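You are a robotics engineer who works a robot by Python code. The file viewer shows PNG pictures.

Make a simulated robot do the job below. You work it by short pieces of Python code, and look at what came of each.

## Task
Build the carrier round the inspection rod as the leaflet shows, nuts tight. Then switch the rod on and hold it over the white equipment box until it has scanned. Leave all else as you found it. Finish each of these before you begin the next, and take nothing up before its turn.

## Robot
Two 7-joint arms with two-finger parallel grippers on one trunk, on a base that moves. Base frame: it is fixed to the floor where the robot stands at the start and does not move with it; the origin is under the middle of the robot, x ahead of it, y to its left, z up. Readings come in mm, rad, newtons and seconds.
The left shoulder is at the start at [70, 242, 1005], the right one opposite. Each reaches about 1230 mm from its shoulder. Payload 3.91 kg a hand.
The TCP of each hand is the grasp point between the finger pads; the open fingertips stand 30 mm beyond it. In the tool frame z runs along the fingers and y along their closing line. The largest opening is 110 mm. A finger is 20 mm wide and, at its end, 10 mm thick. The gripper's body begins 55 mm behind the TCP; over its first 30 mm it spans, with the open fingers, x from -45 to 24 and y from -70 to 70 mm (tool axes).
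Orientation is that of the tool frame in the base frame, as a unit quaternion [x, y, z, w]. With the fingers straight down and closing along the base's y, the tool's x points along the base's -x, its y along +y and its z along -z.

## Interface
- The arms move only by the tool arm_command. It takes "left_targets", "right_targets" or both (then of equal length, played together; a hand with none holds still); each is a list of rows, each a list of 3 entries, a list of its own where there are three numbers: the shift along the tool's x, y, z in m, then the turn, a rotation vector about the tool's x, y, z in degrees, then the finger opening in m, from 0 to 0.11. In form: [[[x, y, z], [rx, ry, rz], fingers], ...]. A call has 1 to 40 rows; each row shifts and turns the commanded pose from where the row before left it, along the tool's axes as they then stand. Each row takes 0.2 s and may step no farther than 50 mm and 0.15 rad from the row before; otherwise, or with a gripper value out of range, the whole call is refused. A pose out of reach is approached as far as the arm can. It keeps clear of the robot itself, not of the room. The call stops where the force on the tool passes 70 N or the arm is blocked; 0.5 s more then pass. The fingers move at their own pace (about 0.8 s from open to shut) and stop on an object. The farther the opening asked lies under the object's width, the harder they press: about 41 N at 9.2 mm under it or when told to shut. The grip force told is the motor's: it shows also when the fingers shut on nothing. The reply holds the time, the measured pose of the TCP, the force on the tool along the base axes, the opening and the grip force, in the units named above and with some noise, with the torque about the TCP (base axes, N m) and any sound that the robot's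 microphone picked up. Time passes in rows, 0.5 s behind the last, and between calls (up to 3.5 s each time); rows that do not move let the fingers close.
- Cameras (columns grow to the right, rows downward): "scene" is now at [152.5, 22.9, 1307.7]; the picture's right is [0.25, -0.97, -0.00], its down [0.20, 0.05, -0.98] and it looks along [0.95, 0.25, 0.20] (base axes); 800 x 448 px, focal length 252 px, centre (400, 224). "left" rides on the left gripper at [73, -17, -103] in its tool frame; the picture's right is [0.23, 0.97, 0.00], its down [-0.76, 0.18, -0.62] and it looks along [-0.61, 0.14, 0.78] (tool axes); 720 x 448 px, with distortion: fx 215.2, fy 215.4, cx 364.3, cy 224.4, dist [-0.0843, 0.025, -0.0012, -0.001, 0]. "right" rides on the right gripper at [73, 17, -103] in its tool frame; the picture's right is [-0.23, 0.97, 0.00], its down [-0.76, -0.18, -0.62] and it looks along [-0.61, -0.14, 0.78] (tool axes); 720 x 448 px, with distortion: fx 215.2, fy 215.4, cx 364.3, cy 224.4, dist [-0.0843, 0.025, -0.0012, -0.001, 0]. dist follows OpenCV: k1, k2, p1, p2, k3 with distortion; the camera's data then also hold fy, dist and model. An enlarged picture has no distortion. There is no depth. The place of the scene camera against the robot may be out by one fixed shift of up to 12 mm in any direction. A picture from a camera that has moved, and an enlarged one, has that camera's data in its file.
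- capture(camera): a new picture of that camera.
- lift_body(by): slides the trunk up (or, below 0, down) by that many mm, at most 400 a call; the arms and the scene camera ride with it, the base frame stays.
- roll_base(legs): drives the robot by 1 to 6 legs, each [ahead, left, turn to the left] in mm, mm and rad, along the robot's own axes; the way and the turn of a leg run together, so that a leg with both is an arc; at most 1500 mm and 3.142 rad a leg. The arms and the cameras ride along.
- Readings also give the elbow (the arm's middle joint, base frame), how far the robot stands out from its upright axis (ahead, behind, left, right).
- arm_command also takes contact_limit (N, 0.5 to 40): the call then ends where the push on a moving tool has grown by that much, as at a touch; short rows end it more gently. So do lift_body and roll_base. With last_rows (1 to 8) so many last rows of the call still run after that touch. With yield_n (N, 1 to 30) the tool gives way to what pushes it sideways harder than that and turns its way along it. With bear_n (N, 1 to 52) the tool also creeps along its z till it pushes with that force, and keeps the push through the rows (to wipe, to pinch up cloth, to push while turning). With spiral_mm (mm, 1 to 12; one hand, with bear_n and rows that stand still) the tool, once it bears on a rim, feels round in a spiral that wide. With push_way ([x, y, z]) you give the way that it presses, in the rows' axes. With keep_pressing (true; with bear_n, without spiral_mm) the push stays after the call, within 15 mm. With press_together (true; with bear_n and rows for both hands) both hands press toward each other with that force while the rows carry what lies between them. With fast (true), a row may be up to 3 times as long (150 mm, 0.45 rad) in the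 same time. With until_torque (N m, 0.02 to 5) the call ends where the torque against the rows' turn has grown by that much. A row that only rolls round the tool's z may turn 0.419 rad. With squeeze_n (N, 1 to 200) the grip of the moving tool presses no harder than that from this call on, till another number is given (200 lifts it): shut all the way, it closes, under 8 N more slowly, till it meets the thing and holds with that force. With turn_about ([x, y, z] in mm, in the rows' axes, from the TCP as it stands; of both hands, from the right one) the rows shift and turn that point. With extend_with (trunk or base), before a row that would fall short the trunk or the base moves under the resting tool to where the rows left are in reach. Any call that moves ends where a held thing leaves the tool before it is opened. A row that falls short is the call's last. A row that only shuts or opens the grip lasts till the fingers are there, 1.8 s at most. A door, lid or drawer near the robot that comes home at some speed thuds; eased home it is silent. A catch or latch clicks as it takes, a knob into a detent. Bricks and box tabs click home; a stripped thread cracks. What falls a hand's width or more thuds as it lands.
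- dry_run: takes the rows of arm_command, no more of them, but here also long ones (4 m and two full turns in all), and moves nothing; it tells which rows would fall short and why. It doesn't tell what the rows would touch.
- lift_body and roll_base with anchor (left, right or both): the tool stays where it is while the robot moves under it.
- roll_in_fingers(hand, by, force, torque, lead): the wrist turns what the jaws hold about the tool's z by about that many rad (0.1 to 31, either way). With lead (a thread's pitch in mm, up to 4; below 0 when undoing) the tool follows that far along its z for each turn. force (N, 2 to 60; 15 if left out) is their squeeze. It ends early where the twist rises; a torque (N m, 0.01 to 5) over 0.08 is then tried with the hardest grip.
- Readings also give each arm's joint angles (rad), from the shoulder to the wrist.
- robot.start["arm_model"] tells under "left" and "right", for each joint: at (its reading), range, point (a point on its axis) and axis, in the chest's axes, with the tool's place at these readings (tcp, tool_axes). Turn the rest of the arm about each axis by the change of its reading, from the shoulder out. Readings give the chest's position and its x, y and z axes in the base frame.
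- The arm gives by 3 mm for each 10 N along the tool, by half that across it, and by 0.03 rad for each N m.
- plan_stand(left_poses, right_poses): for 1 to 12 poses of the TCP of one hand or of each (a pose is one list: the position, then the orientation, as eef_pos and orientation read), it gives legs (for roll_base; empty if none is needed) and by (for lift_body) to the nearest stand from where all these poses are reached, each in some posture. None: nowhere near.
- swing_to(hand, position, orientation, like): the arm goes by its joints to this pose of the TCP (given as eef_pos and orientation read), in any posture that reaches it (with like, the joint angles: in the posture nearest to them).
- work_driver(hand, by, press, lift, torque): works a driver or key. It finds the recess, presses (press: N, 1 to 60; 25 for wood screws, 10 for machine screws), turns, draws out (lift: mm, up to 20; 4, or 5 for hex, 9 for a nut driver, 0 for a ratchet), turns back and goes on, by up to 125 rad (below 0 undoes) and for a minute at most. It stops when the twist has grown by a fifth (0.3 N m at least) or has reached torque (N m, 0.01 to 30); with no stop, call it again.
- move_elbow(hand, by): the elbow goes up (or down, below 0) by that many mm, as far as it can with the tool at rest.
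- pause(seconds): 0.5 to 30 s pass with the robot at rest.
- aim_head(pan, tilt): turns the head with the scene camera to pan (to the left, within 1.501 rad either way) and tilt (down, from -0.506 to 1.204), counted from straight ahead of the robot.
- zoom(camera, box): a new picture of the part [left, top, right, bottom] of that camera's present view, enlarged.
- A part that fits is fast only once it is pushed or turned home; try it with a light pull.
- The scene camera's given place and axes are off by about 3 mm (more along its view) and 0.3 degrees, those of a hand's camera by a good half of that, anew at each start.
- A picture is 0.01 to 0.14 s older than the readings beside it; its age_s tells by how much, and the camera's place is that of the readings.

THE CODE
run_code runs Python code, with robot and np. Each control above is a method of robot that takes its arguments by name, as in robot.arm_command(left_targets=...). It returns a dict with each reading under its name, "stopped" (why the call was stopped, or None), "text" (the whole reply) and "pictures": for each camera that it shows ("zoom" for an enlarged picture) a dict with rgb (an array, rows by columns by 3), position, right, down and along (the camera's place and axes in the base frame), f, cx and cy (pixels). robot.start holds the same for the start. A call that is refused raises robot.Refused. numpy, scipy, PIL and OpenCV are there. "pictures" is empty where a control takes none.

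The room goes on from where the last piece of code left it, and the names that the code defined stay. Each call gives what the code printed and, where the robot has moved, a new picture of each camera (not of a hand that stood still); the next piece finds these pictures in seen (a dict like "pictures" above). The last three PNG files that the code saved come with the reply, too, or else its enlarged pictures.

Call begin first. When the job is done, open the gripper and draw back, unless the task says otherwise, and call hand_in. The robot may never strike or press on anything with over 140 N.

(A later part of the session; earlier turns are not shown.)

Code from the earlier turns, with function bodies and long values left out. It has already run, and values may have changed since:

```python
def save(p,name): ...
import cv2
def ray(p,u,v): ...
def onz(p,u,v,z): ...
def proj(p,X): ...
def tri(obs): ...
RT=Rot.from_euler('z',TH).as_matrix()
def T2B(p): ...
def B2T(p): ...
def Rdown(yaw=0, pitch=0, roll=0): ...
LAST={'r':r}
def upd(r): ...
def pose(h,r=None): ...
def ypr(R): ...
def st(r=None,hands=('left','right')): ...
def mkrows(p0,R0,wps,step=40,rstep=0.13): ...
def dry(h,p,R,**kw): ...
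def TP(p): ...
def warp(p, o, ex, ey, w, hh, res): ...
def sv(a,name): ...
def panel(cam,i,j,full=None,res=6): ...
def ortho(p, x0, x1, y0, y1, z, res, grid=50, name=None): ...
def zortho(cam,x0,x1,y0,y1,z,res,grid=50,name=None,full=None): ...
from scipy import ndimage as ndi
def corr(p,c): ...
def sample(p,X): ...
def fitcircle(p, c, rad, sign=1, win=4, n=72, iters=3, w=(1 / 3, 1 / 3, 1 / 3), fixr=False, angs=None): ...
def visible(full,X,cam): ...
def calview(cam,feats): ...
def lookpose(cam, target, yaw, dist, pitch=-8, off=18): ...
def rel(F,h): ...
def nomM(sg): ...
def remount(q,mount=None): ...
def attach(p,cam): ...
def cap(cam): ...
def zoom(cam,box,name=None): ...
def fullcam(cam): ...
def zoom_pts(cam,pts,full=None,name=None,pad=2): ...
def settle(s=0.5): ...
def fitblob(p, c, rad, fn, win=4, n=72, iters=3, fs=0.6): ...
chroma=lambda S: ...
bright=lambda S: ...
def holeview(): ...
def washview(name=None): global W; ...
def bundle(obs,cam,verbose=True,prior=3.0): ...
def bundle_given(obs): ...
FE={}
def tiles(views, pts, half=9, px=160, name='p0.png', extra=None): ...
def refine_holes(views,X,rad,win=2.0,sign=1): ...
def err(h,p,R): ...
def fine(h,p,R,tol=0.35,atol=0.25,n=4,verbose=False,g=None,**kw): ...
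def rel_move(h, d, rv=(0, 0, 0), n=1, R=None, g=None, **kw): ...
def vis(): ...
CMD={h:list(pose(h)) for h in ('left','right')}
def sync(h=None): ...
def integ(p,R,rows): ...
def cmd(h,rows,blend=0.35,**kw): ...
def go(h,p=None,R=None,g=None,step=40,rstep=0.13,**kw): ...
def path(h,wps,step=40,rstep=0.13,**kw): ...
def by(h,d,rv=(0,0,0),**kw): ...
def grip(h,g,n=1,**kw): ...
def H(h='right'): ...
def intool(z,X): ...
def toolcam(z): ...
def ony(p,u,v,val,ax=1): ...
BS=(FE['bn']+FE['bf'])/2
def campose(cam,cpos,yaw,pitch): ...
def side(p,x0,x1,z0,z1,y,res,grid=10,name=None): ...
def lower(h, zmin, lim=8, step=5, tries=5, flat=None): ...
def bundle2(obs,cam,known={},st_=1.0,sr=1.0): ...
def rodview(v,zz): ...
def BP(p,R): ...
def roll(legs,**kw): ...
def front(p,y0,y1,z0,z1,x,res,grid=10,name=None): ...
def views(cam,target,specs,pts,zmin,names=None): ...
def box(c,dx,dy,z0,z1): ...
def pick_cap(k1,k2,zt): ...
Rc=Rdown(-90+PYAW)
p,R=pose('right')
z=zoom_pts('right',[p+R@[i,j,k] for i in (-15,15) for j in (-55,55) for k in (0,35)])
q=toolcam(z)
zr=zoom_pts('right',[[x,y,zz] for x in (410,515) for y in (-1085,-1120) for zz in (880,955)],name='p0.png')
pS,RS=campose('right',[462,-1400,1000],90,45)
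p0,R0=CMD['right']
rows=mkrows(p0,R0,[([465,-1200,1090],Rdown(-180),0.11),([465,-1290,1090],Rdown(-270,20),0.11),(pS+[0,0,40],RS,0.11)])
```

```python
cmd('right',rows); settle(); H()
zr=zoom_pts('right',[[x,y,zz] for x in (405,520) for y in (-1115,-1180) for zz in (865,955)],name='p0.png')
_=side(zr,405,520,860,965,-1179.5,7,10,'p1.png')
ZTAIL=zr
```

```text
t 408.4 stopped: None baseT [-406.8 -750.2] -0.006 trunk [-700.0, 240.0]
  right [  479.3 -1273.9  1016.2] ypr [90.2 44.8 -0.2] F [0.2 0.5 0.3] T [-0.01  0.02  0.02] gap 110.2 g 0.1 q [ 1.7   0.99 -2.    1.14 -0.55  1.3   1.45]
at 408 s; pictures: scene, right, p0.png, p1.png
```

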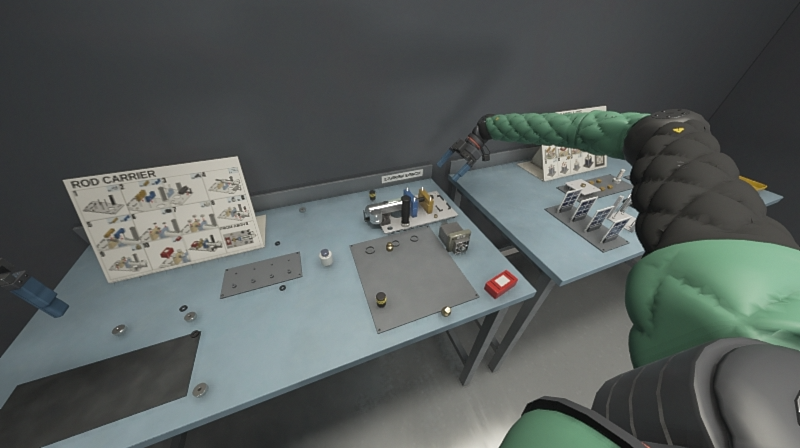

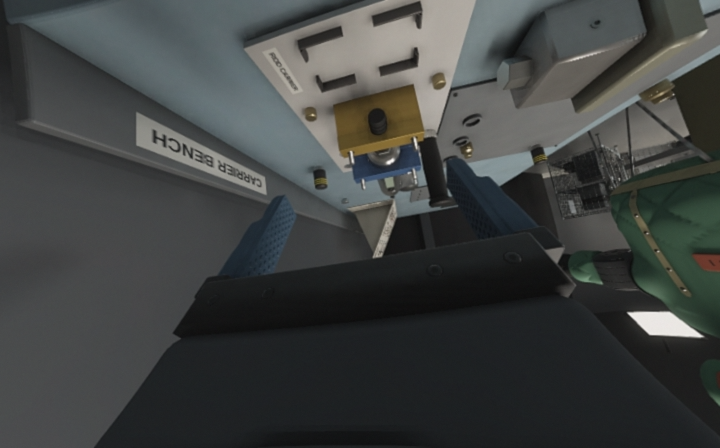

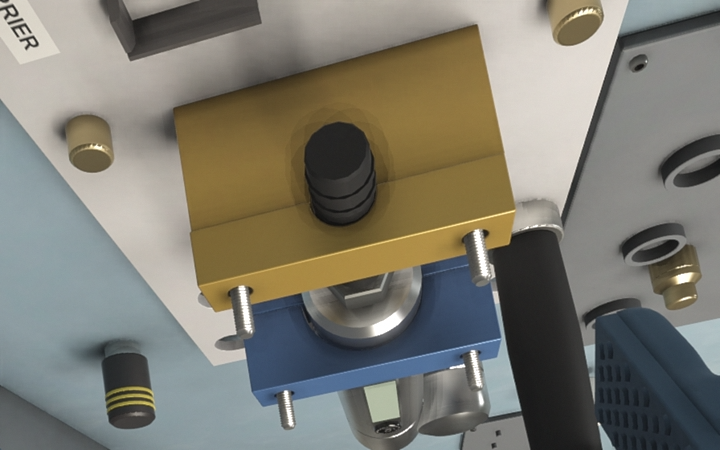

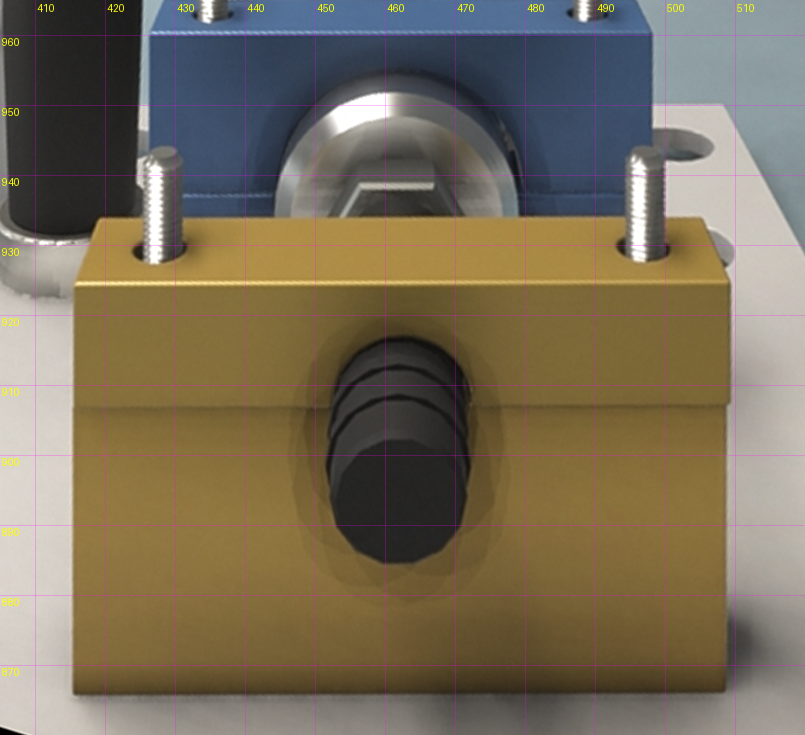

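```python
path('right',[([465,-1270,1090],Rdown(-270,20)),([440,-1150,1090],Rdown(-180)),([300,-800,1060],Rdown(-90))])
def overlay(z,c,rads,half=16,px=320):
    X=np.array(c,float); res=px/(2*half)
    im=warp(z,X+[half,half,0],[0,-1,0],[-1,0,0],2*half+1e-6,2*half+1e-6,res)[:px,:px].astype(float)
    lo,hi=np.percentile(im,0.5),np.percentile(im,97)
    im=(255*np.clip((im-lo)/(hi-lo),0,1)**0.65).astype(np.uint8).copy()
    cv2.drawMarker(im,(px//2,px//2),(255,0,0),0,9,1)
    for r_ in rads:
        for a in np.radians(np.arange(0,360,15)): cv2.circle(im,(int(round(px/2+r_*res*np.cos(a))),int(round(px/2+r_*res*np.sin(a)))),1,(0,255,0),-1)
    return im
def fit_far(z,c,rad,win=4,span=115,sign=1):
    # fit only the rim of the top face that lies away from the camera, fixed radius
    v=np.array(c[:2])-z['position'][:2]; a0=np.degrees(np.arctan2(v[1],v[0]))
    return fitcircle(z,c,rad,sign=sign,win=win,fixr=True,angs=np.linspace(a0-span,a0+span,60),iters=4)
def hover(c,yaw,zh,g,rad,win=5,half=16,sign=1,pre=990):
    R=Rdown(yaw); c=np.array(c,float)
    if pre: go('right',[c[0],c[1],pre],R,g=g)
    go('right',[c[0],c[1],zh],R,g=g,step=25); settle()
    z=zoom_pts('right',box(c,half+6,half+6,c[2],c[2]))
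    cc,rr,qq=fit_far(z,c,rad,win=win,span=95,sign=sign)
    e=intool(z,cc); print('seen',cc.round(2),'q',round(qq,2),'in tool',e.round(2))
    return z,cc,e
z,cc,e=hover([259.4,-622.6,855.7],-90,915,0.034,9.0)
sv(np.hstack([overlay(z,cc,[9,4.4]),]),'p0.png'); H()
```

```text
seen [ 260.89 -618.84  855.7 ] q 0.42 in tool [ 4.25  0.71 61.01]
t 418.9 stopped: None baseT [-406.8 -750.2] -0.006 trunk [-700.0, 240.0]
  right [ 260.2 -623.2  916.7] ypr [-90.   -0.1   0. ] F [-0.8 -0.4  0.5] T [-0.05 -0.01 -0.04] gap 34.1 g 0.1 q [ 1.7   0.23 -2.    1.8  -1.54  1.15 -0.04]
at 419 s; pictures: scene, right, p0.png
```

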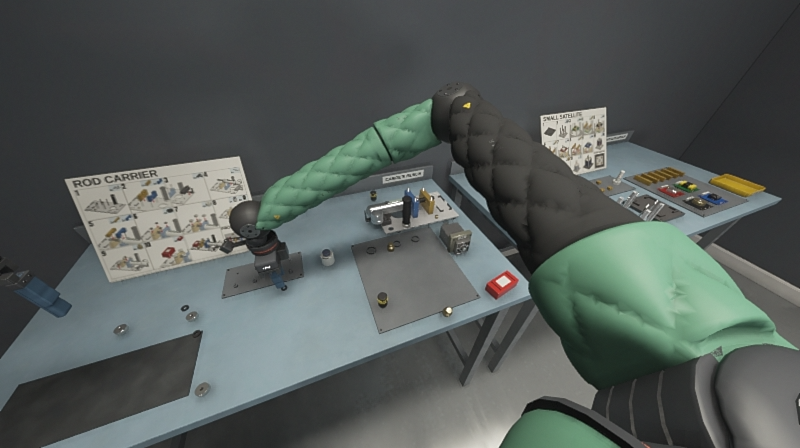

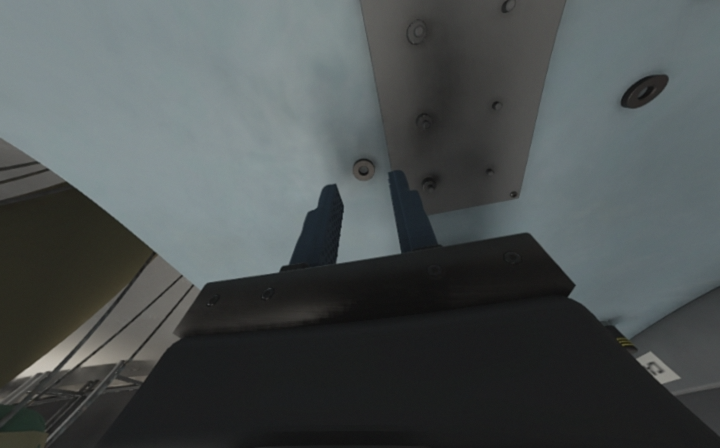

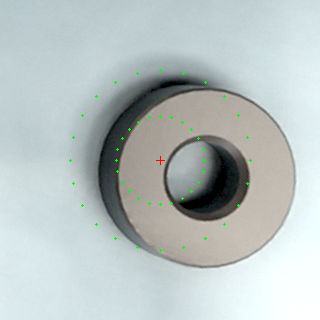

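```python
def fit_rings(z,c,rings,srch=6,res=10):
    # rings: (radius, span in deg about the side away from the camera (180 = all), weight)
    c=np.array(c,float); half=max(r_[0] for r_ in rings)+srch+2
    im=warp(z,c+[half,half,0],[0,-1,0],[-1,0,0],2*half,2*half,res).astype(np.float32)
    L=np.log(im+12); L=cv2.GaussianBlur(L,(0,0),1.5)
    gx=np.stack([cv2.Sobel(L[...,k],cv2.CV_32F,1,0) for k in range(3)],-1); gy=np.stack([cv2.Sobel(L[...,k],cv2.CV_32F,0,1) for k in range(3)],-1)
    v=c[:2]-z['position'][:2]; a0=np.arctan2(-v[0],-v[1])  # image angle of the far side
    n=int(srch*res); m=int(half*res); S=np.zeros((2*n+1,2*n+1))
    for rad,span,wt in rings:
        angs=a0+np.radians(np.linspace(-span,span,72,endpoint=False))
        for a in angs:
            du,dv=int(round(rad*res*np.cos(a))),int(round(rad*res*np.sin(a)))
            sl=(slice(m+dv-n,m+dv+n+1),slice(m+du-n,m+du+n+1))
            g=np.linalg.norm(gx[sl]*np.cos(a)+gy[sl]*np.sin(a),axis=-1)
            S+=wt*np.sqrt(g)/72
    S=ndi.gaussian_filter(S,1.0)
    iv,iu=np.unravel_index(S.argmax(),S.shape)
    off=(half*res-m)/res
    return c+[-(iv-n)/res+off,-(iu-n)/res+off,0],float(S.max()/np.median(S))
WR=[(8.9,100,1.0),(4.3,180,0.8)]
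def hover(c,yaw,zh,g,rings,half=16,pre=990,srch=6):
    R=Rdown(yaw); c=np.array(c,float)
    if pre: go('right',[c[0],c[1],pre],R,g=g)
    go('right',[c[0],c[1],zh],R,g=g,step=25); settle()
    z=zoom_pts('right',box(c,half+8,half+8,c[2],c[2]))
    cc,qq=fit_rings(z,c,rings,srch)
    e=intool(z,cc); print('seen',cc.round(2),'q',round(qq,2),'in tool',e.round(2))
    return z,cc,e
c1,qq=fit_rings(z,[259.4,-622.6,855.7],WR); print(c1,qq); o1=overlay(z,c1,[8.9,4.3])
z,cc,e=hover(c1,0,910,0.034,WR,pre=925)
sv(np.hstack([o1,overlay(z,cc,[8.9,4.3])]),'p0.png'); H()
```

```text
[ 259.1 -623.5  855.7] 3.540234498596841
seen [ 258.6 -622.5  855.7] q 3.15 in tool [ 0.02  1.05 54.2 ]
t 423.0 stopped: None baseT [-406.8 -750.2] -0.006 trunk [-700.0, 240.0]
  right [ 259.  -623.7  909.9] ypr [ 0.1 -0.4  0.1] F [ 0.4 -0.4 -0.7] T [ 0.01  0.03 -0.02] gap 34.1 g 0.1 q [ 1.69  0.24 -1.98  1.79 -1.54  1.17 -1.62]
at 423 s; pictures: scene, right, p0.png
```

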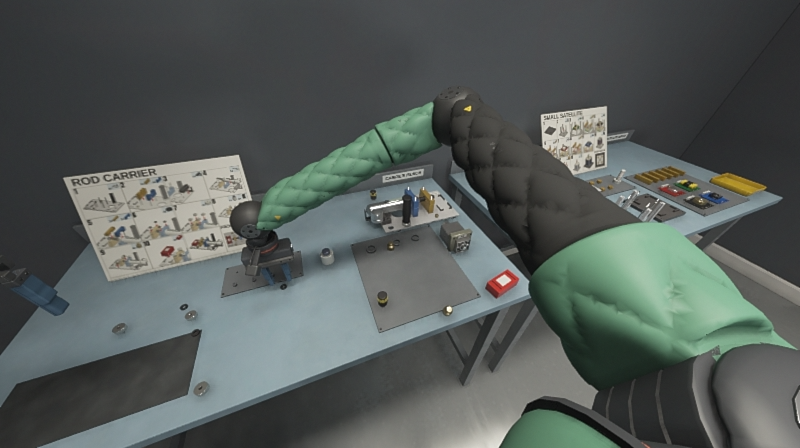

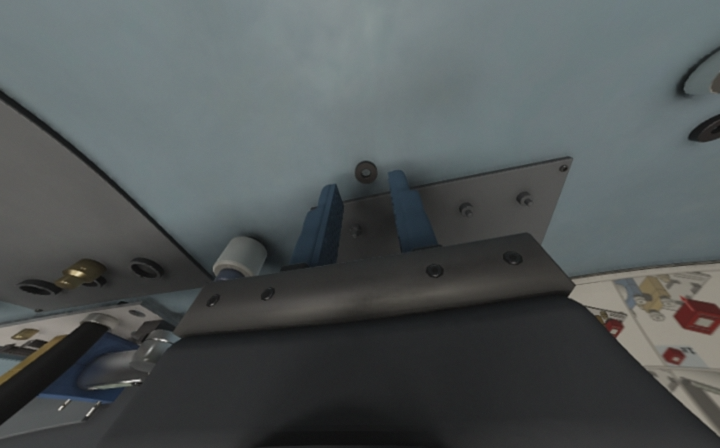

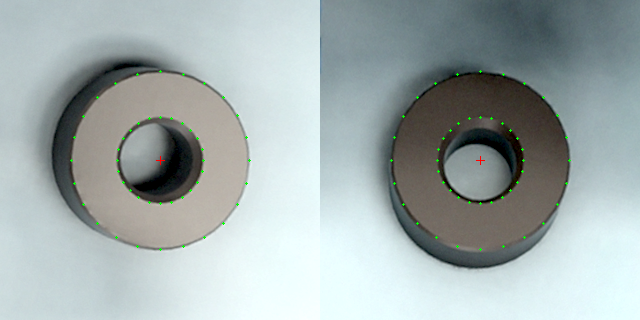

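```python
def pick_flat(e,ztouch=881.5,back=0.8,sq=15,lift=35):
    R=CMD['right'][1]
    by('right',R@[e[0],e[1],0],blend=0)
    by('right',[0,0,ztouch+4-CMD['right'][0][2]],step=10,contact_limit=4,blend=0)
    if LAST['r']['stopped']: H(); return False
    by('right',[0,0,-7],step=1,contact_limit=2.5,blend=0); H()
    F=np.array(LAST['r']['right_ft_force'])@RT
    by('right',[0,0,back+max(0,F[2])*0.3],blend=0); H()
    grip('right',0.0,squeeze_n=sq); H()
    by('right',[0,0,lift],step=10); H()
    return True
def inhand(zt,rings,half=16,srch=5):
    p,R=pose('right')
    z=zoom_pts('right',[p+R@[i,j,zt] for i in (-half-6,half+6) for j in (-half-6,half+6)]); q=toolcam(z)
    c,qq=fit_rings(q,[0,0,zt],rings,srch); print('in hand',c.round(2),round(qq,2))
    return c,overlay(q,c,[r_[0] for r_ in rings],half),z
if pick_flat(e):
    c,o,z=inhand(26.6,WR); sv(o,'p0.png'); save(z,'p1.png')
```

```text
> stopped in row 7 (right hand): the force on the tool changed by as much as was asked; the commanded pose now lies on the row's line, as far along as the tool got
STOP: stopped in row 7 (right hand): the force on the tool changed by as much as was asked; the commanded pose now lies on the row's line, as far along as the tool got
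t 426.9 stopped: stopped in row 7 (right hand): the force on the tool changed by as much as was asked; the commanded pose now lies on the row's line, as far along as the tool got baseT [-406.8 -750.2] -0.006 trunk [-696.0, 244.0]
  right [ 259.8 -621.5  881.3] ypr [ 0.1 -0.4  0.1] F [ 0.6 -0.4  0.1] T [0.01 0.02 0.  ] gap 34.1 g 0.1 q [ 1.66  0.22 -2.    1.78 -1.58  1.15 -1.61]
t 427.3 stopped: None baseT [-406.8 -750.2] -0.006 trunk [-696.0, 244.0]
  right [ 259.1 -622.3  880.5] ypr [ 0.1 -0.4  0.1] F [ 0.2  0.3 -0.1] T [ 0.01 -0.    0.01] gap 34.1 g 0.1 q [ 1.66  0.22 -2.    1.77 -1.57  1.15 -1.62]
t 429.4 stopped: None baseT [-406.8 -750.2] -0.006 trunk [-696.0, 244.0]
  right [ 259.  -622.3  880.7] ypr [ 0.  -0.1 -0.1] F [0.7 0.4 1.1] T [ 0.05  0.01 -0.03] gap 17.1 g 12.1 q [ 1.66  0.22 -2.    1.78 -1.58  1.15 -1.61]
t 430.6 stopped: None baseT [-406.8 -750.2] -0.006 trunk [-696.0, 244.0]
  right [ 258.8 -622.1  917.6] ypr [ 0. -0.  0.] F [-0.3 -0.9  0. ] T [0.   0.   0.02] gap 17.1 g 12.2 q [ 1.69  0.24 -1.97  1.8  -1.54  1.18 -1.62]
in hand [ 0.3 -0.1 26.6] 2.62
at 431 s; pictures: scene, right, p0.png, p1.png
```

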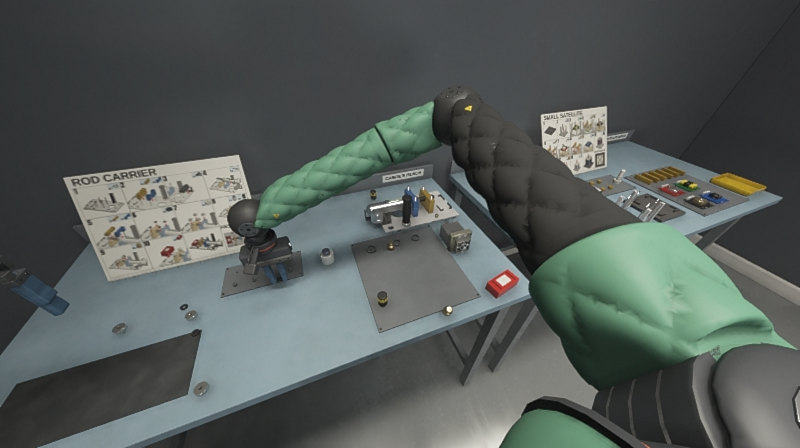

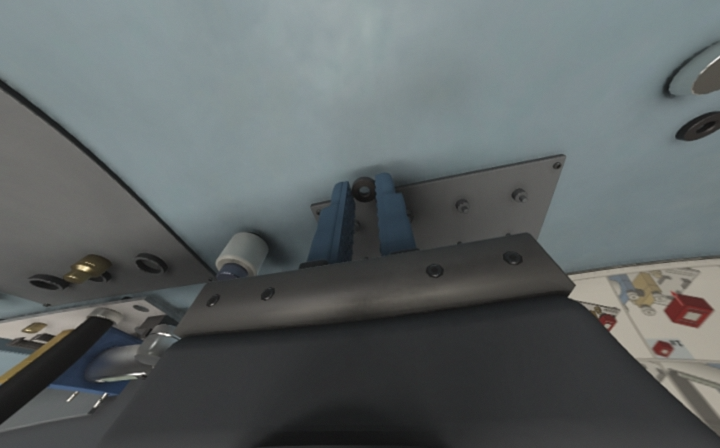

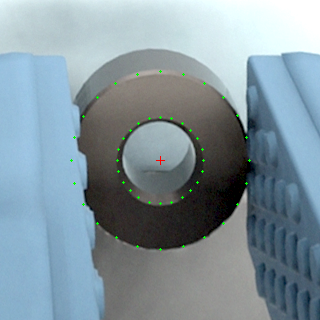

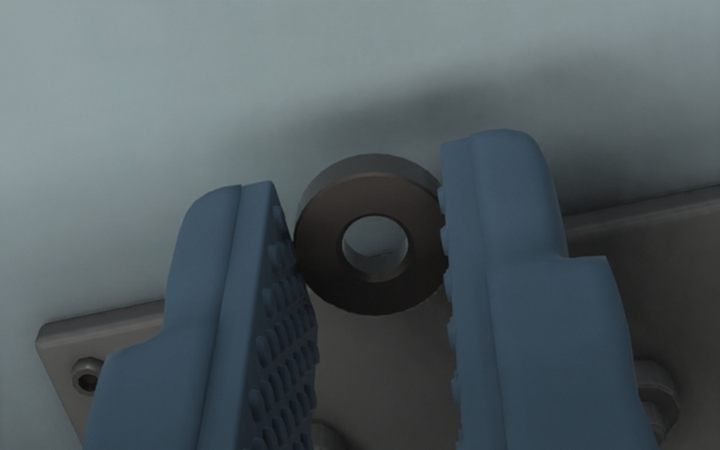

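```python
FE['yf'][2]=939.3; FE['bf'][2]=950.9
def sight(k,R,hc,zb,above=32,pre=True):
    # hc: held thing's axis in the tool; zb: its lower face in the tool
    s=FE[k]; t=s-R@[hc[0],hc[1],zb]
    if pre:
        p0,R0=CMD['right']
        path('right',[([p0[0],p0[1],1060],R0),([t[0],t[1],1065],R)])
    go('right',t+[0,0,above],R,step=25); settle()
    z=zoom_pts('right',box(s,20,20,s[2],s[2]))
    c,qq=fit_rings(z,s,[(2.05,180,1.0),(2.7,70,0.4)],srch=3,res=16)
    p,Rm=pose('right'); e=c-(p+Rm@[hc[0],hc[1],zb]); print('stud seen',c.round(2),'q',round(qq,2),'to go',e.round(2))
    return z,c,e
hc=fit_rings(toolcam(z),[0,0,25.6],WR,5)[0]; print(hc)
z,c,e=sight('yf',Rdown(0),hc,29.8)
sv(overlay(z,c,[2.05],half=10),'p0.png'); save(z,'p1.png'); H()
```

```text
[ 0.9  0.1 25.6]
stud seen [  497.7  -1169.34   939.3 ] q 2.06 to go [  3.85   1.31 -33.5 ]
t 436.5 stopped: None baseT [-406.8 -750.2] -0.006 trunk [-696.0, 244.0]
  right [  494.6 -1170.9  1002.6] ypr [0.1 0.3 0.2] F [-0.3 -0.2 -0.1] T [-0.02 -0.05  0.02] gap 17.1 g 12.3 q [ 1.75  0.85 -1.96  1.4  -1.41  1.33 -2.64]
at 437 s; pictures: scene, right, p0.png, p1.png
```

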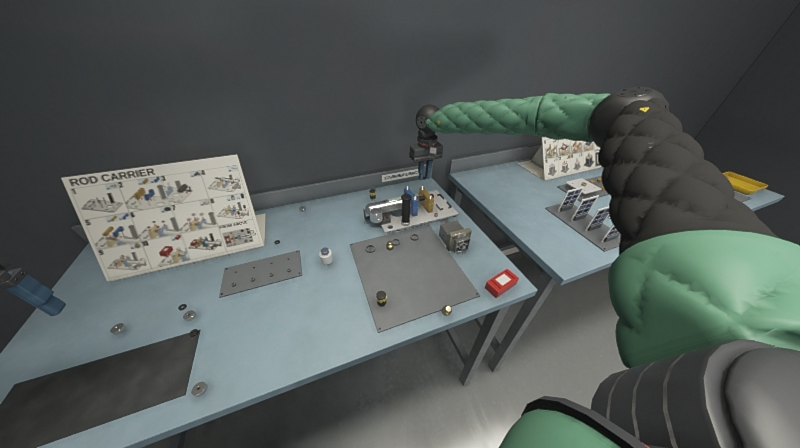

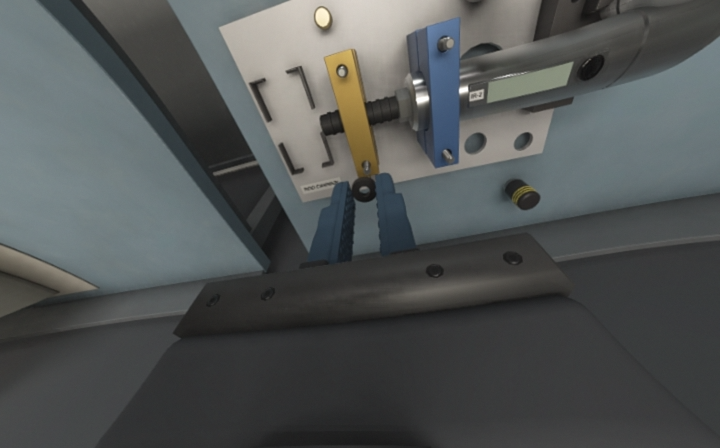

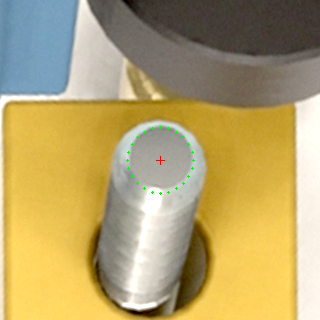

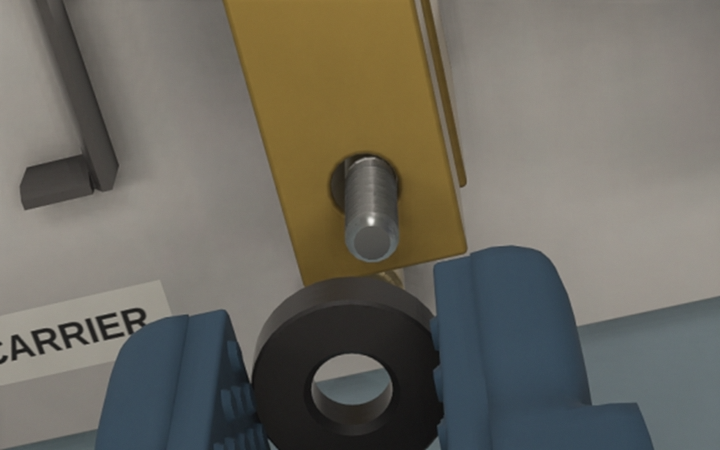

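```python
def servo(k,hc,zb,e,tol=0.6,n=4):
    s=FE[k]
    for i in range(n):
        if np.abs(e[:2]).max()<tol: break
        by('right',[e[0],e[1],0],blend=0); settle()
        z=zoom_pts('right',box(s,20,20,s[2],s[2]))
        c,qq=fit_rings(z,s,[(2.05,180,1.0),(2.7,70,0.4)],srch=3,res=16)
        p,Rm=pose('right'); e=c-(p+Rm@[hc[0],hc[1],zb]); print('  stud',c.round(2),round(qq,2),'to go',e.round(2))
    return e
def drop_washer(k,e,ztop):
    by('right',[e[0]*0.7,e[1]*0.7,e[2]+3],step=10,blend=0); H()
    by('right',[0,0,ztop+30+1.2-pose('right')[0][2]],step=2,contact_limit=3,blend=0); H()
    ok=pose('right')[0][2]<FE[k][2]+30-8
    if ok:
        grip('right',0.028); by('right',[0,0,45],step=15); settle()
    return ok
e=servo('yf',hc,29.8,e)
ok=drop_washer('yf',e,924.6); print(ok)
z=zoom_pts('right',box(FE['yf'],22,22,925,940),name='p0.png')
```

```text
stud [  498.95 -1169.46   939.3 ] 1.93 to go [ -0.62  -0.61 -31.7 ]
  stud [  498.89 -1169.96   939.3 ] 1.94 to go [  0.36  -0.16 -31.9 ]
t 439.9 stopped: None baseT [-406.8 -750.2] -0.006 trunk [-700.0, 240.0]
  right [  500.9 -1170.8   972.8] ypr [0.1 0.3 0.2] F [0.7 0.3 0.1] T [0.02 0.01 0.03] gap 17.1 g 12.0 q [ 1.72  0.83 -1.97  1.37 -1.42  1.29 -2.65]
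  > stopped in row 9 (right hand): the force on the tool changed by as much as was asked; the commanded pose now lies on the row's line, as far along as the tool got
STOP: stopped in row 9 (right hand): the force on the tool changed by as much as was asked; the commanded pose now lies on the row's line, as far along as the tool got
t 442.3 stopped: stopped in row 9 (right hand): the force on the tool changed by as much as was asked; the commanded pose now lies on the row's line, as far along as the tool got baseT [-406.8 -750.2] -0.006 trunk [-697.0, 243.0]
  right [  499.7 -1169.2   957.4] ypr [0.1 0.3 0.1] F [ 0.4 -0.9 -0.1] T [-0.03  0.01 -0.01] gap 17.1 g 12.7 q [ 1.7   0.83 -1.97  1.37 -1.42  1.28 -2.64]
True
at 444 s; pictures: scene, right, p0.png
```

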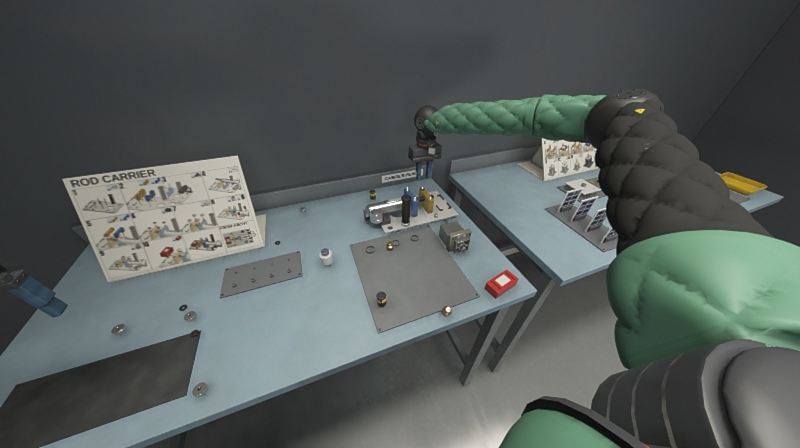

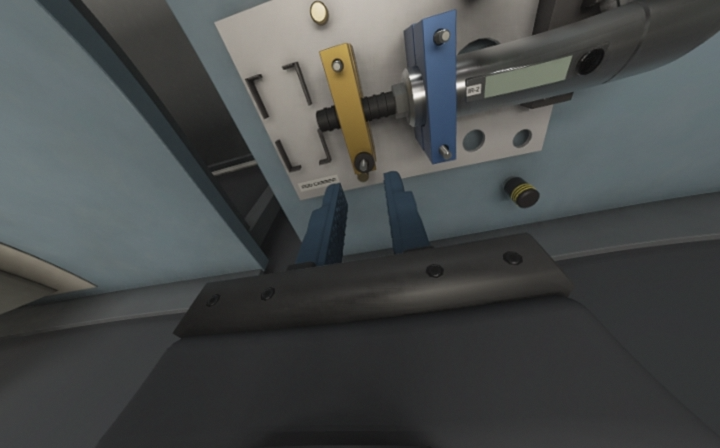

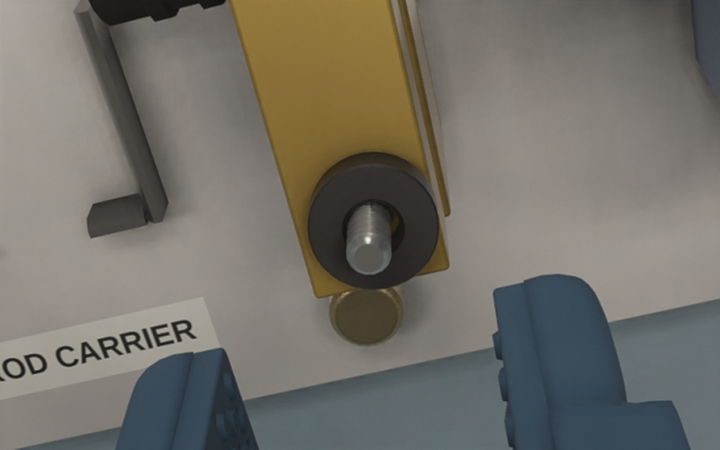

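```python
by('right',[0,0,60]); path('right',[([430,-900,1065],Rdown(-90),0.034),([440,-650,1040],Rdown(-180),0.034)])
z,cc,e=hover([456,-610,855.6],-180,915,0.034,WR,pre=None,srch=9)
sv(overlay(z,cc,[8.9,4.3]),'p0.png'); H()
```

```text
seen [ 458.7 -609.   855.6] q 4.84 in tool [ 3.98  0.55 60.59]
t 454.2 stopped: None baseT [-406.8 -750.2] -0.006 trunk [-697.0, 243.0]
  right [ 454.8 -608.4  916.2] ypr [179.8   0.1   0.1] F [ 1.  -0.9  0.5] T [-0.02 -0.04  0.01] gap 33.9 g 0.0 q [ 1.73  0.07 -2.12  1.27 -1.23  1.12  1.08]
at 454 s; pictures: scene, right, p0.png
```

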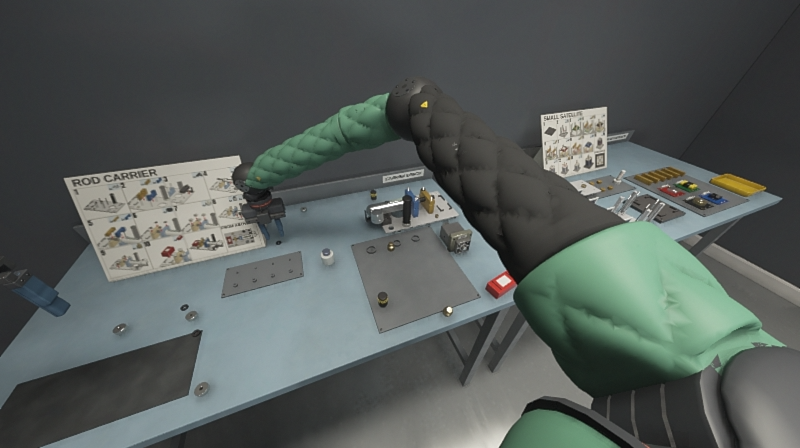

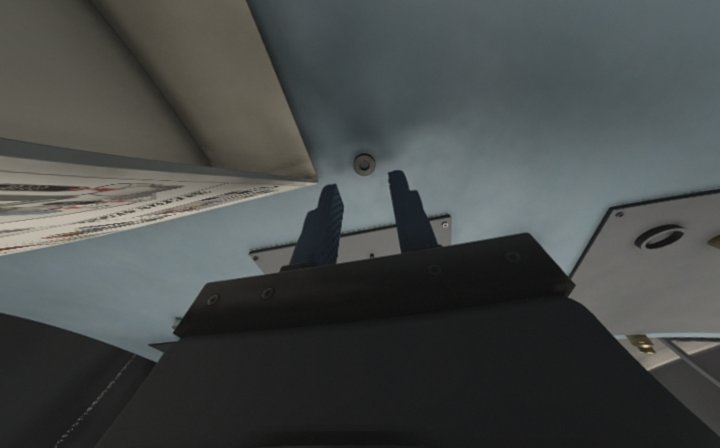

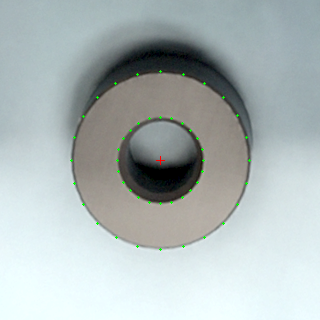

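```python
if pick_flat(e):
    hc,o,z=inhand(25.6,WR)
    go('right',[440,-640,1040],Rdown(-180),step=25)
    z2,c,e=sight('bf',Rdown(-180),hc,29.8)
    sv(np.hstack([o,overlay(z2,c,[2.05],half=10)]),'p0.png'); H()
```

```text
> stopped in row 7 (right hand): the force on the tool changed by as much as was asked; the commanded pose now lies on the row's line, as far along as the tool got
STOP: stopped in row 7 (right hand): the force on the tool changed by as much as was asked; the commanded pose now lies on the row's line, as far along as the tool got
t 458.3 stopped: stopped in row 7 (right hand): the force on the tool changed by as much as was asked; the commanded pose now lies on the row's line, as far along as the tool got baseT [-406.8 -750.2] -0.006 trunk [-698.0, 242.0]
  right [ 460.3 -610.1  879. ] ypr [179.8   0.1   0.1] F [-0.2 -0.4 -0.2] T [-0.01  0.03  0.01] gap 33.9 g 0.0 q [ 1.69  0.05 -2.13  1.23 -1.25  1.09  1.07]
t 458.9 stopped: None baseT [-406.8 -750.2] -0.006 trunk [-698.0, 242.0]
  right [ 461.4 -611.   881. ] ypr [179.8   0.1   0.1] F [ 0.5 -0.1  0.5] T [ 0.01 -0.    0.02] gap 33.9 g 0.1 q [ 1.69  0.05 -2.13  1.23 -1.25  1.09  1.07]
t 460.8 stopped: None baseT [-406.8 -750.2] -0.006 trunk [-698.0, 242.0]
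  right [ 460.8 -609.8  880.5] ypr [179.8   0.2   0.1] F [-0.7 -0.6  2. ] T [-0.   -0.03 -0.02] gap 16.2 g 12.3 q [ 1.69  0.05 -2.13  1.23 -1.25  1.1   1.06]
t 462.0 stopped: None baseT [-406.8 -750.2] -0.006 trunk [-698.0, 242.0]
  right [ 460.9 -609.6  916.1] ypr [179.8   0.2   0.2] F [-0.4  0.1 -0.6] T [ 0.04 -0.02  0.  ] gap 16.1 g 12.2 q [ 1.72  0.07 -2.11  1.25 -1.24  1.13  1.07]
in hand [-0.8  0.  25.6] 2.68
stud seen [  498.72 -1104.56   950.9 ] q 5.61 to go [  0.6    0.34 -31.4 ]
t 468.2 stopped: None baseT [-406.8 -750.2] -0.006 trunk [-698.0, 242.0]
  right [  498.9 -1104.9  1012.1] ypr [-180.   -0.    0.] F [ 0.6  0.1 -0.6] T [-0.01  0.01  0.  ] gap 16.1 g 12.5 q [ 1.88  0.73 -2.17  1.42 -1.27  1.23  0.56]
at 468 s; pictures: scene, right, p0.png
```

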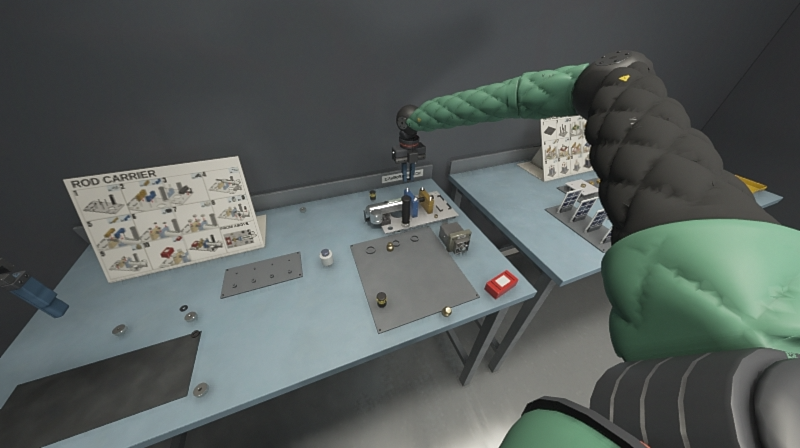

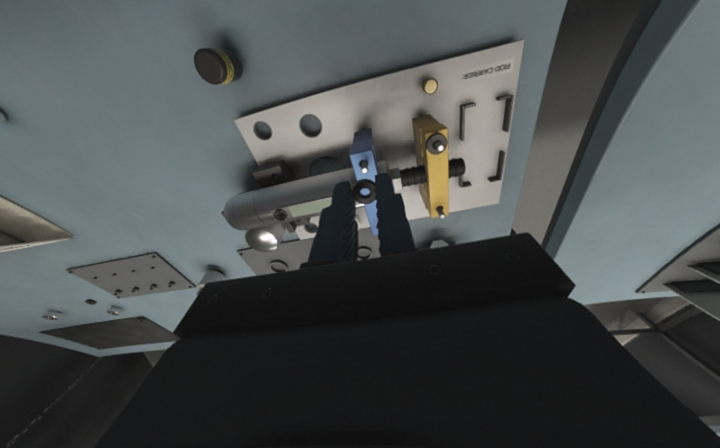

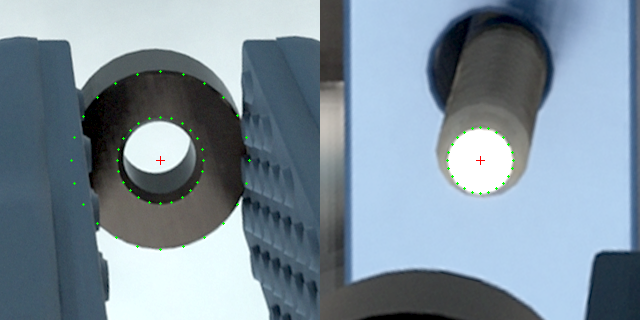

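```python
e=servo('bf',hc,29.8,e,tol=0.7)
ok=drop_washer('bf',e,936.5); print(ok)
z=zoom_pts('right',box(FE['bf'],22,22,936,951),name='p0.png')
if ok:
    by('right',[0,0,55])
    go('left',[60,-60,1150],Rdown(0))
    p0,R0=CMD['right']
    rows=mkrows(p0,R0,[([330,-800,1065],Rdown(-90),0.034),([280,-520,1020],Rdown(-20),0.034),([282,-375,990],Rdown(-20),0.034),([282,-375,880],Rdown(-20),0.034)],step=100,rstep=0.3)
    print(robot.dry_run(right_targets=rows)['text'])
```

```text
t 469.1 stopped: None baseT [-406.8 -750.2] -0.006 trunk [-698.0, 242.0]
  right [  500.2 -1103.5   982.6] ypr [-180.     0.1    0.1] F [ 0.2 -0.  -0.8] T [-0.01  0.   -0.01] gap 16.1 g 11.8 q [ 1.84  0.72 -2.17  1.41 -1.29  1.2   0.56]
  > stopped in row 7 (right hand): the force on the tool changed by as much as was asked; the commanded pose now lies on the row's line, as far along as the tool got
STOP: stopped in row 7 (right hand): the force on the tool changed by as much as was asked; the commanded pose now lies on the row's line, as far along as the tool got
t 471.0 stopped: stopped in row 7 (right hand): the force on the tool changed by as much as was asked; the commanded pose now lies on the row's line, as far along as the tool got baseT [-406.8 -750.2] -0.006 trunk [-697.0, 243.0]
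  right [  500.1 -1105.7   974.8] ypr [-180.   -0.    0.] F [-0.1  0.3  0.1] T [-0.01 -0.02 -0.02] gap 16.1 g 12.2 q [ 1.85  0.72 -2.19  1.41 -1.28  1.18  0.56]
False
at 471 s; pictures: scene, right, p0.png
```

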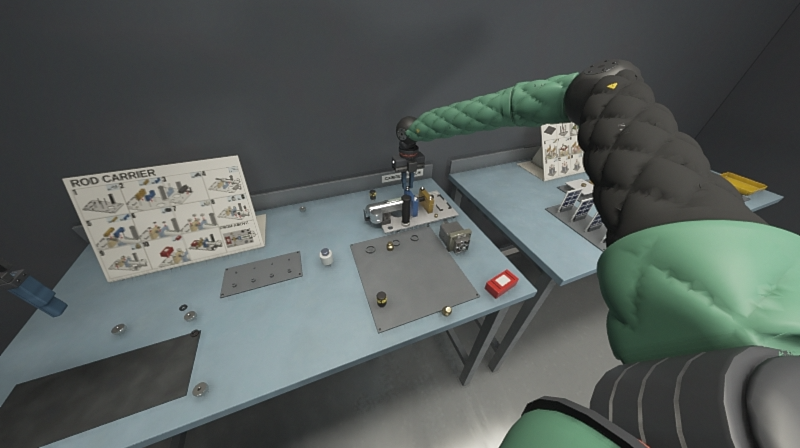

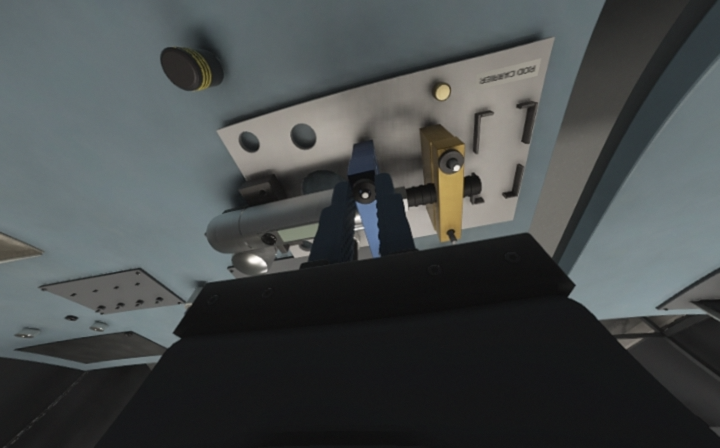

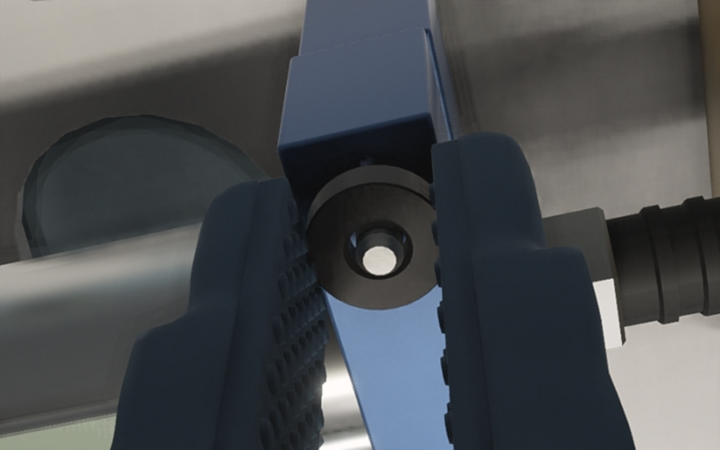

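```python
def drop_washer(k,e,ztop):
    if e is not None: by('right',[e[0]*0.7,e[1]*0.7,e[2]+3],step=10,blend=0); H()
    by('right',[0,0,ztop+30+1.5-pose('right')[0][2]],step=2,contact_limit=5,blend=0); H()
    ok=pose('right')[0][2]<FE[k][2]+30-8
    if ok:
        grip('right',0.028); by('right',[0,0,45],step=15); settle()
    return ok
ok=drop_washer('bf',None,936.5); print(ok)
z=zoom_pts('right',box(FE['bf'],22,22,936,951),name='p0.png')
if ok:
    by('right',[0,0,55])
    go('left',[60,-60,1150],Rdown(0))
    p0,R0=CMD['right']
    rows=mkrows(p0,R0,[([330,-800,1065],Rdown(-90),0.034),([280,-520,1020],Rdown(-20),0.034),([282,-375,990],Rdown(-20),0.034),([282,-375,880],Rdown(-20),0.034)],step=100,rstep=0.3)
    print(robot.dry_run(right_targets=rows)['text'])
```

```text
t 472.1 stopped: None baseT [-406.8 -750.2] -0.006 trunk [-697.0, 243.0]
  right [  500.  -1104.2   968.1] ypr [-179.8    0.2   -0. ] F [-1.5  0.3 -0.5] T [0.   0.   0.04] gap 16.1 g 12.7 q [ 1.84  0.72 -2.19  1.4  -1.28  1.18  0.56]
True
every row is in reach
at 478 s; pictures: scene, right, left, p0.png
```

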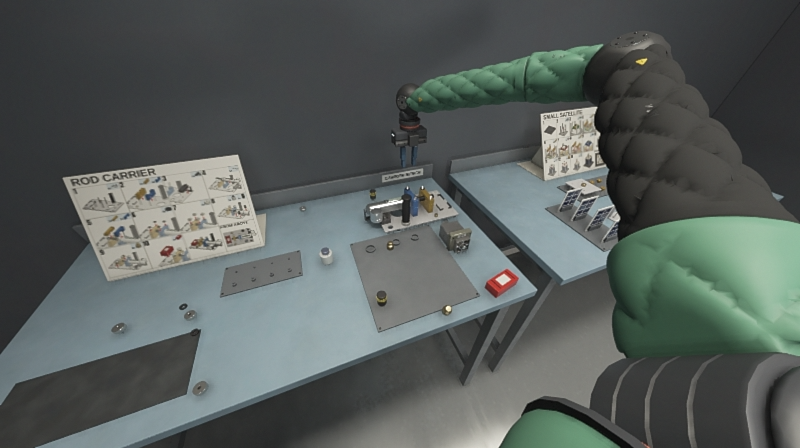

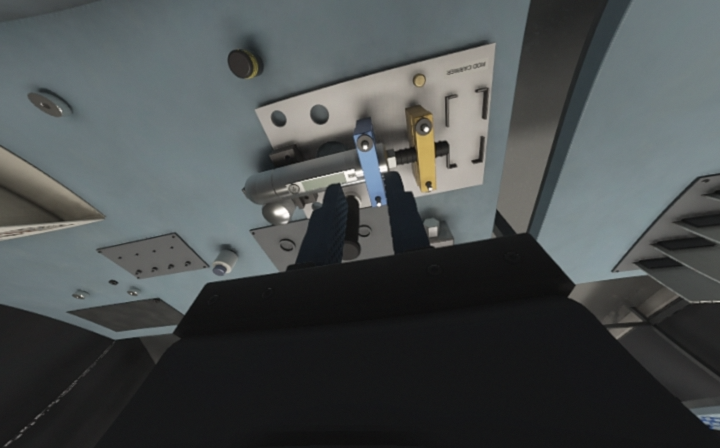

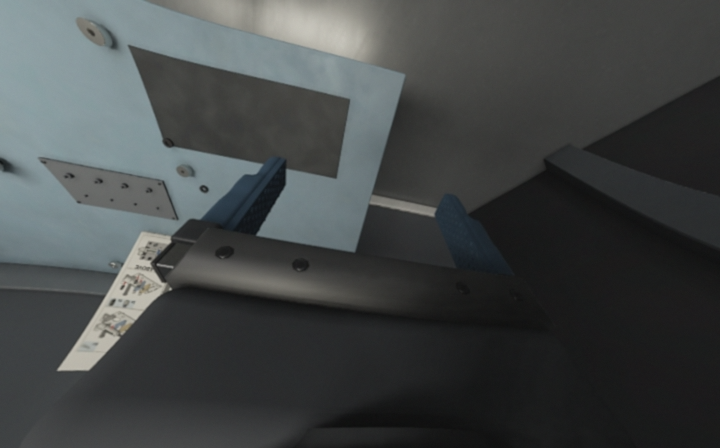

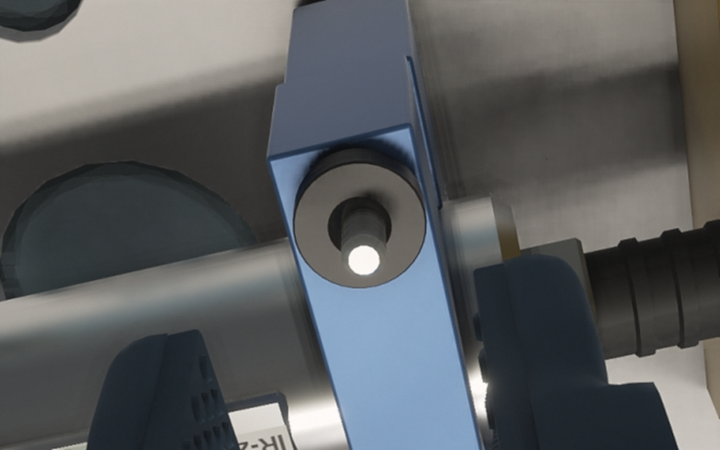

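```python
path('right',[([330,-800,1065],Rdown(-90),0.034),([280,-520,1020],Rdown(0),0.034)])
z,cc,e=hover([282,-374,855.6],0,915,0.034,WR,pre=990,srch=9)
sv(overlay(z,cc,[8.9,4.3]),'p0.png'); H()
```

```text
seen [ 281.9 -373.6  855.6] q 3.44 in tool [-0.35  0.65 60.2 ]
t 487.2 stopped: None baseT [-406.8 -750.2] -0.006 trunk [-700.0, 240.0]
  right [ 281.4 -374.5  915.8] ypr [-0.2  0.1  0.2] F [ 0.3 -0.7  0.7] T [ 0.01 -0.03 -0.03] gap 34.0 g 0.1 q [ 1.6  -0.2  -1.89  1.29 -1.46  1.25 -1.67]
at 487 s; pictures: scene, right, p0.png
```

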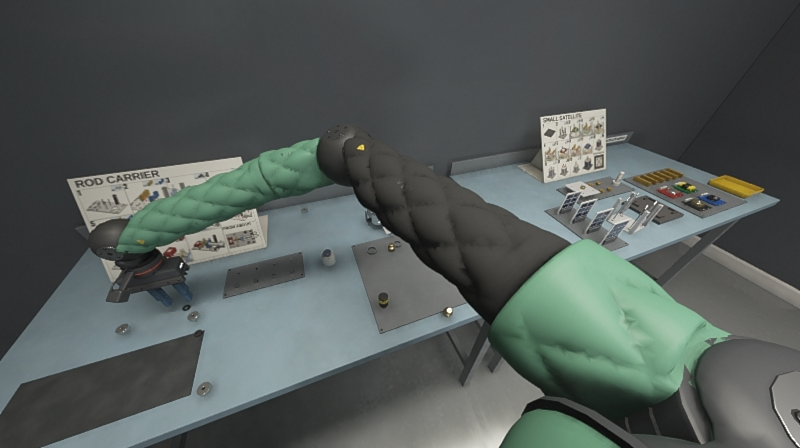

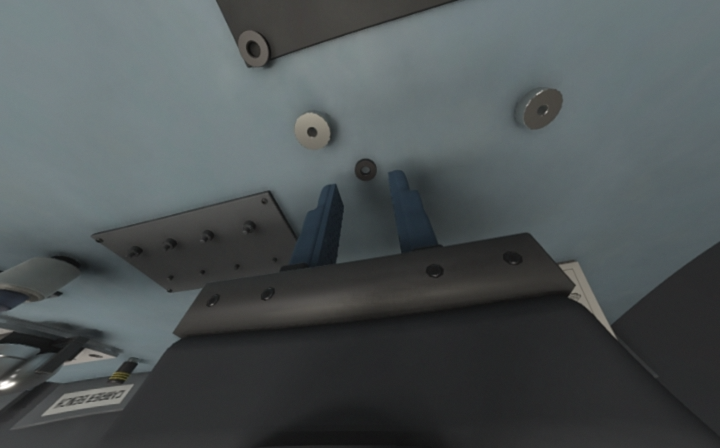

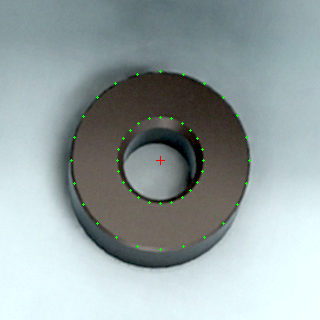

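```python
ZN1=zoom_pts('right',box([220,-405],50,35,852,865),name='p1.png')
if pick_flat(e):
    hc,o,z=inhand(25.6,WR)
    go('right',[280,-400,1040],Rdown(0),step=25)
    z2,c,e=sight('yn',Rdown(0),hc,29.8)
    sv(np.hstack([o,overlay(z2,c,[2.05],half=10)]),'p0.png'); H()
```

```text
> stopped in row 6 (right hand): the force on the tool changed by as much as was asked; the commanded pose now lies on the row's line, as far along as the tool got
STOP: stopped in row 6 (right hand): the force on the tool changed by as much as was asked; the commanded pose now lies on the row's line, as far along as the tool got
t 491.1 stopped: stopped in row 6 (right hand): the force on the tool changed by as much as was asked; the commanded pose now lies on the row's line, as far along as the tool got baseT [-406.8 -750.2] -0.006 trunk [-703.0, 237.0]
  right [ 282.7 -372.9  880.6] ypr [-0.2  0.1  0.2] F [-0.1  0.1 -0.4] T [0.   0.   0.01] gap 34.0 g 0.0 q [ 1.56 -0.21 -1.92  1.26 -1.48  1.23 -1.68]
t 491.6 stopped: None baseT [-406.8 -750.2] -0.006 trunk [-703.0, 237.0]
  right [ 282.5 -372.3  880.9] ypr [-0.2  0.1  0.2] F [-0.3 -0.1 -0.5] T [-0.01  0.03  0.01] gap 34.0 g 0.0 q [ 1.56 -0.21 -1.92  1.26 -1.48  1.23 -1.68]
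t 493.7 stopped: None baseT [-406.8 -750.2] -0.006 trunk [-703.0, 237.0]
  right [ 283.  -372.5  881.6] ypr [-0.4  0.2 -0. ] F [ 1.  -0.3  1.3] T [-0.02 -0.01  0.  ] gap 16.6 g 12.4 q [ 1.56 -0.21 -1.92  1.26 -1.48  1.23 -1.68]
t 495.3 stopped: None baseT [-406.8 -750.2] -0.006 trunk [-703.0, 237.0]
  right [ 282.9 -374.   916.4] ypr [-0.5  0.2 -0.1] F [-0.   0.6  0.1] T [0.06 0.03 0.  ] gap 16.5 g 13.3 q [ 1.6  -0.2  -1.89  1.29 -1.46  1.26 -1.67]
in hand [ 0.7  0.  25.6] 2.59
stud seen [  426.76 -1169.57   939.41] q 1.97 to go [ -1.54   0.89 -32.39]
t 503.0 stopped: None baseT [-406.8 -750.2] -0.006 trunk [-700.0, 240.0]
  right [  429.  -1170.5  1001.6] ypr [ 0.4 -0.   0. ] F [-0.3 -0.7 -1.3] T [ 0.02 -0.02  0.  ] gap 16.5 g 12.2 q [ 1.73  0.96 -1.91  1.58 -1.48  1.36 -2.55]
at 503 s; pictures: scene, right, p1.png, p0.png
```

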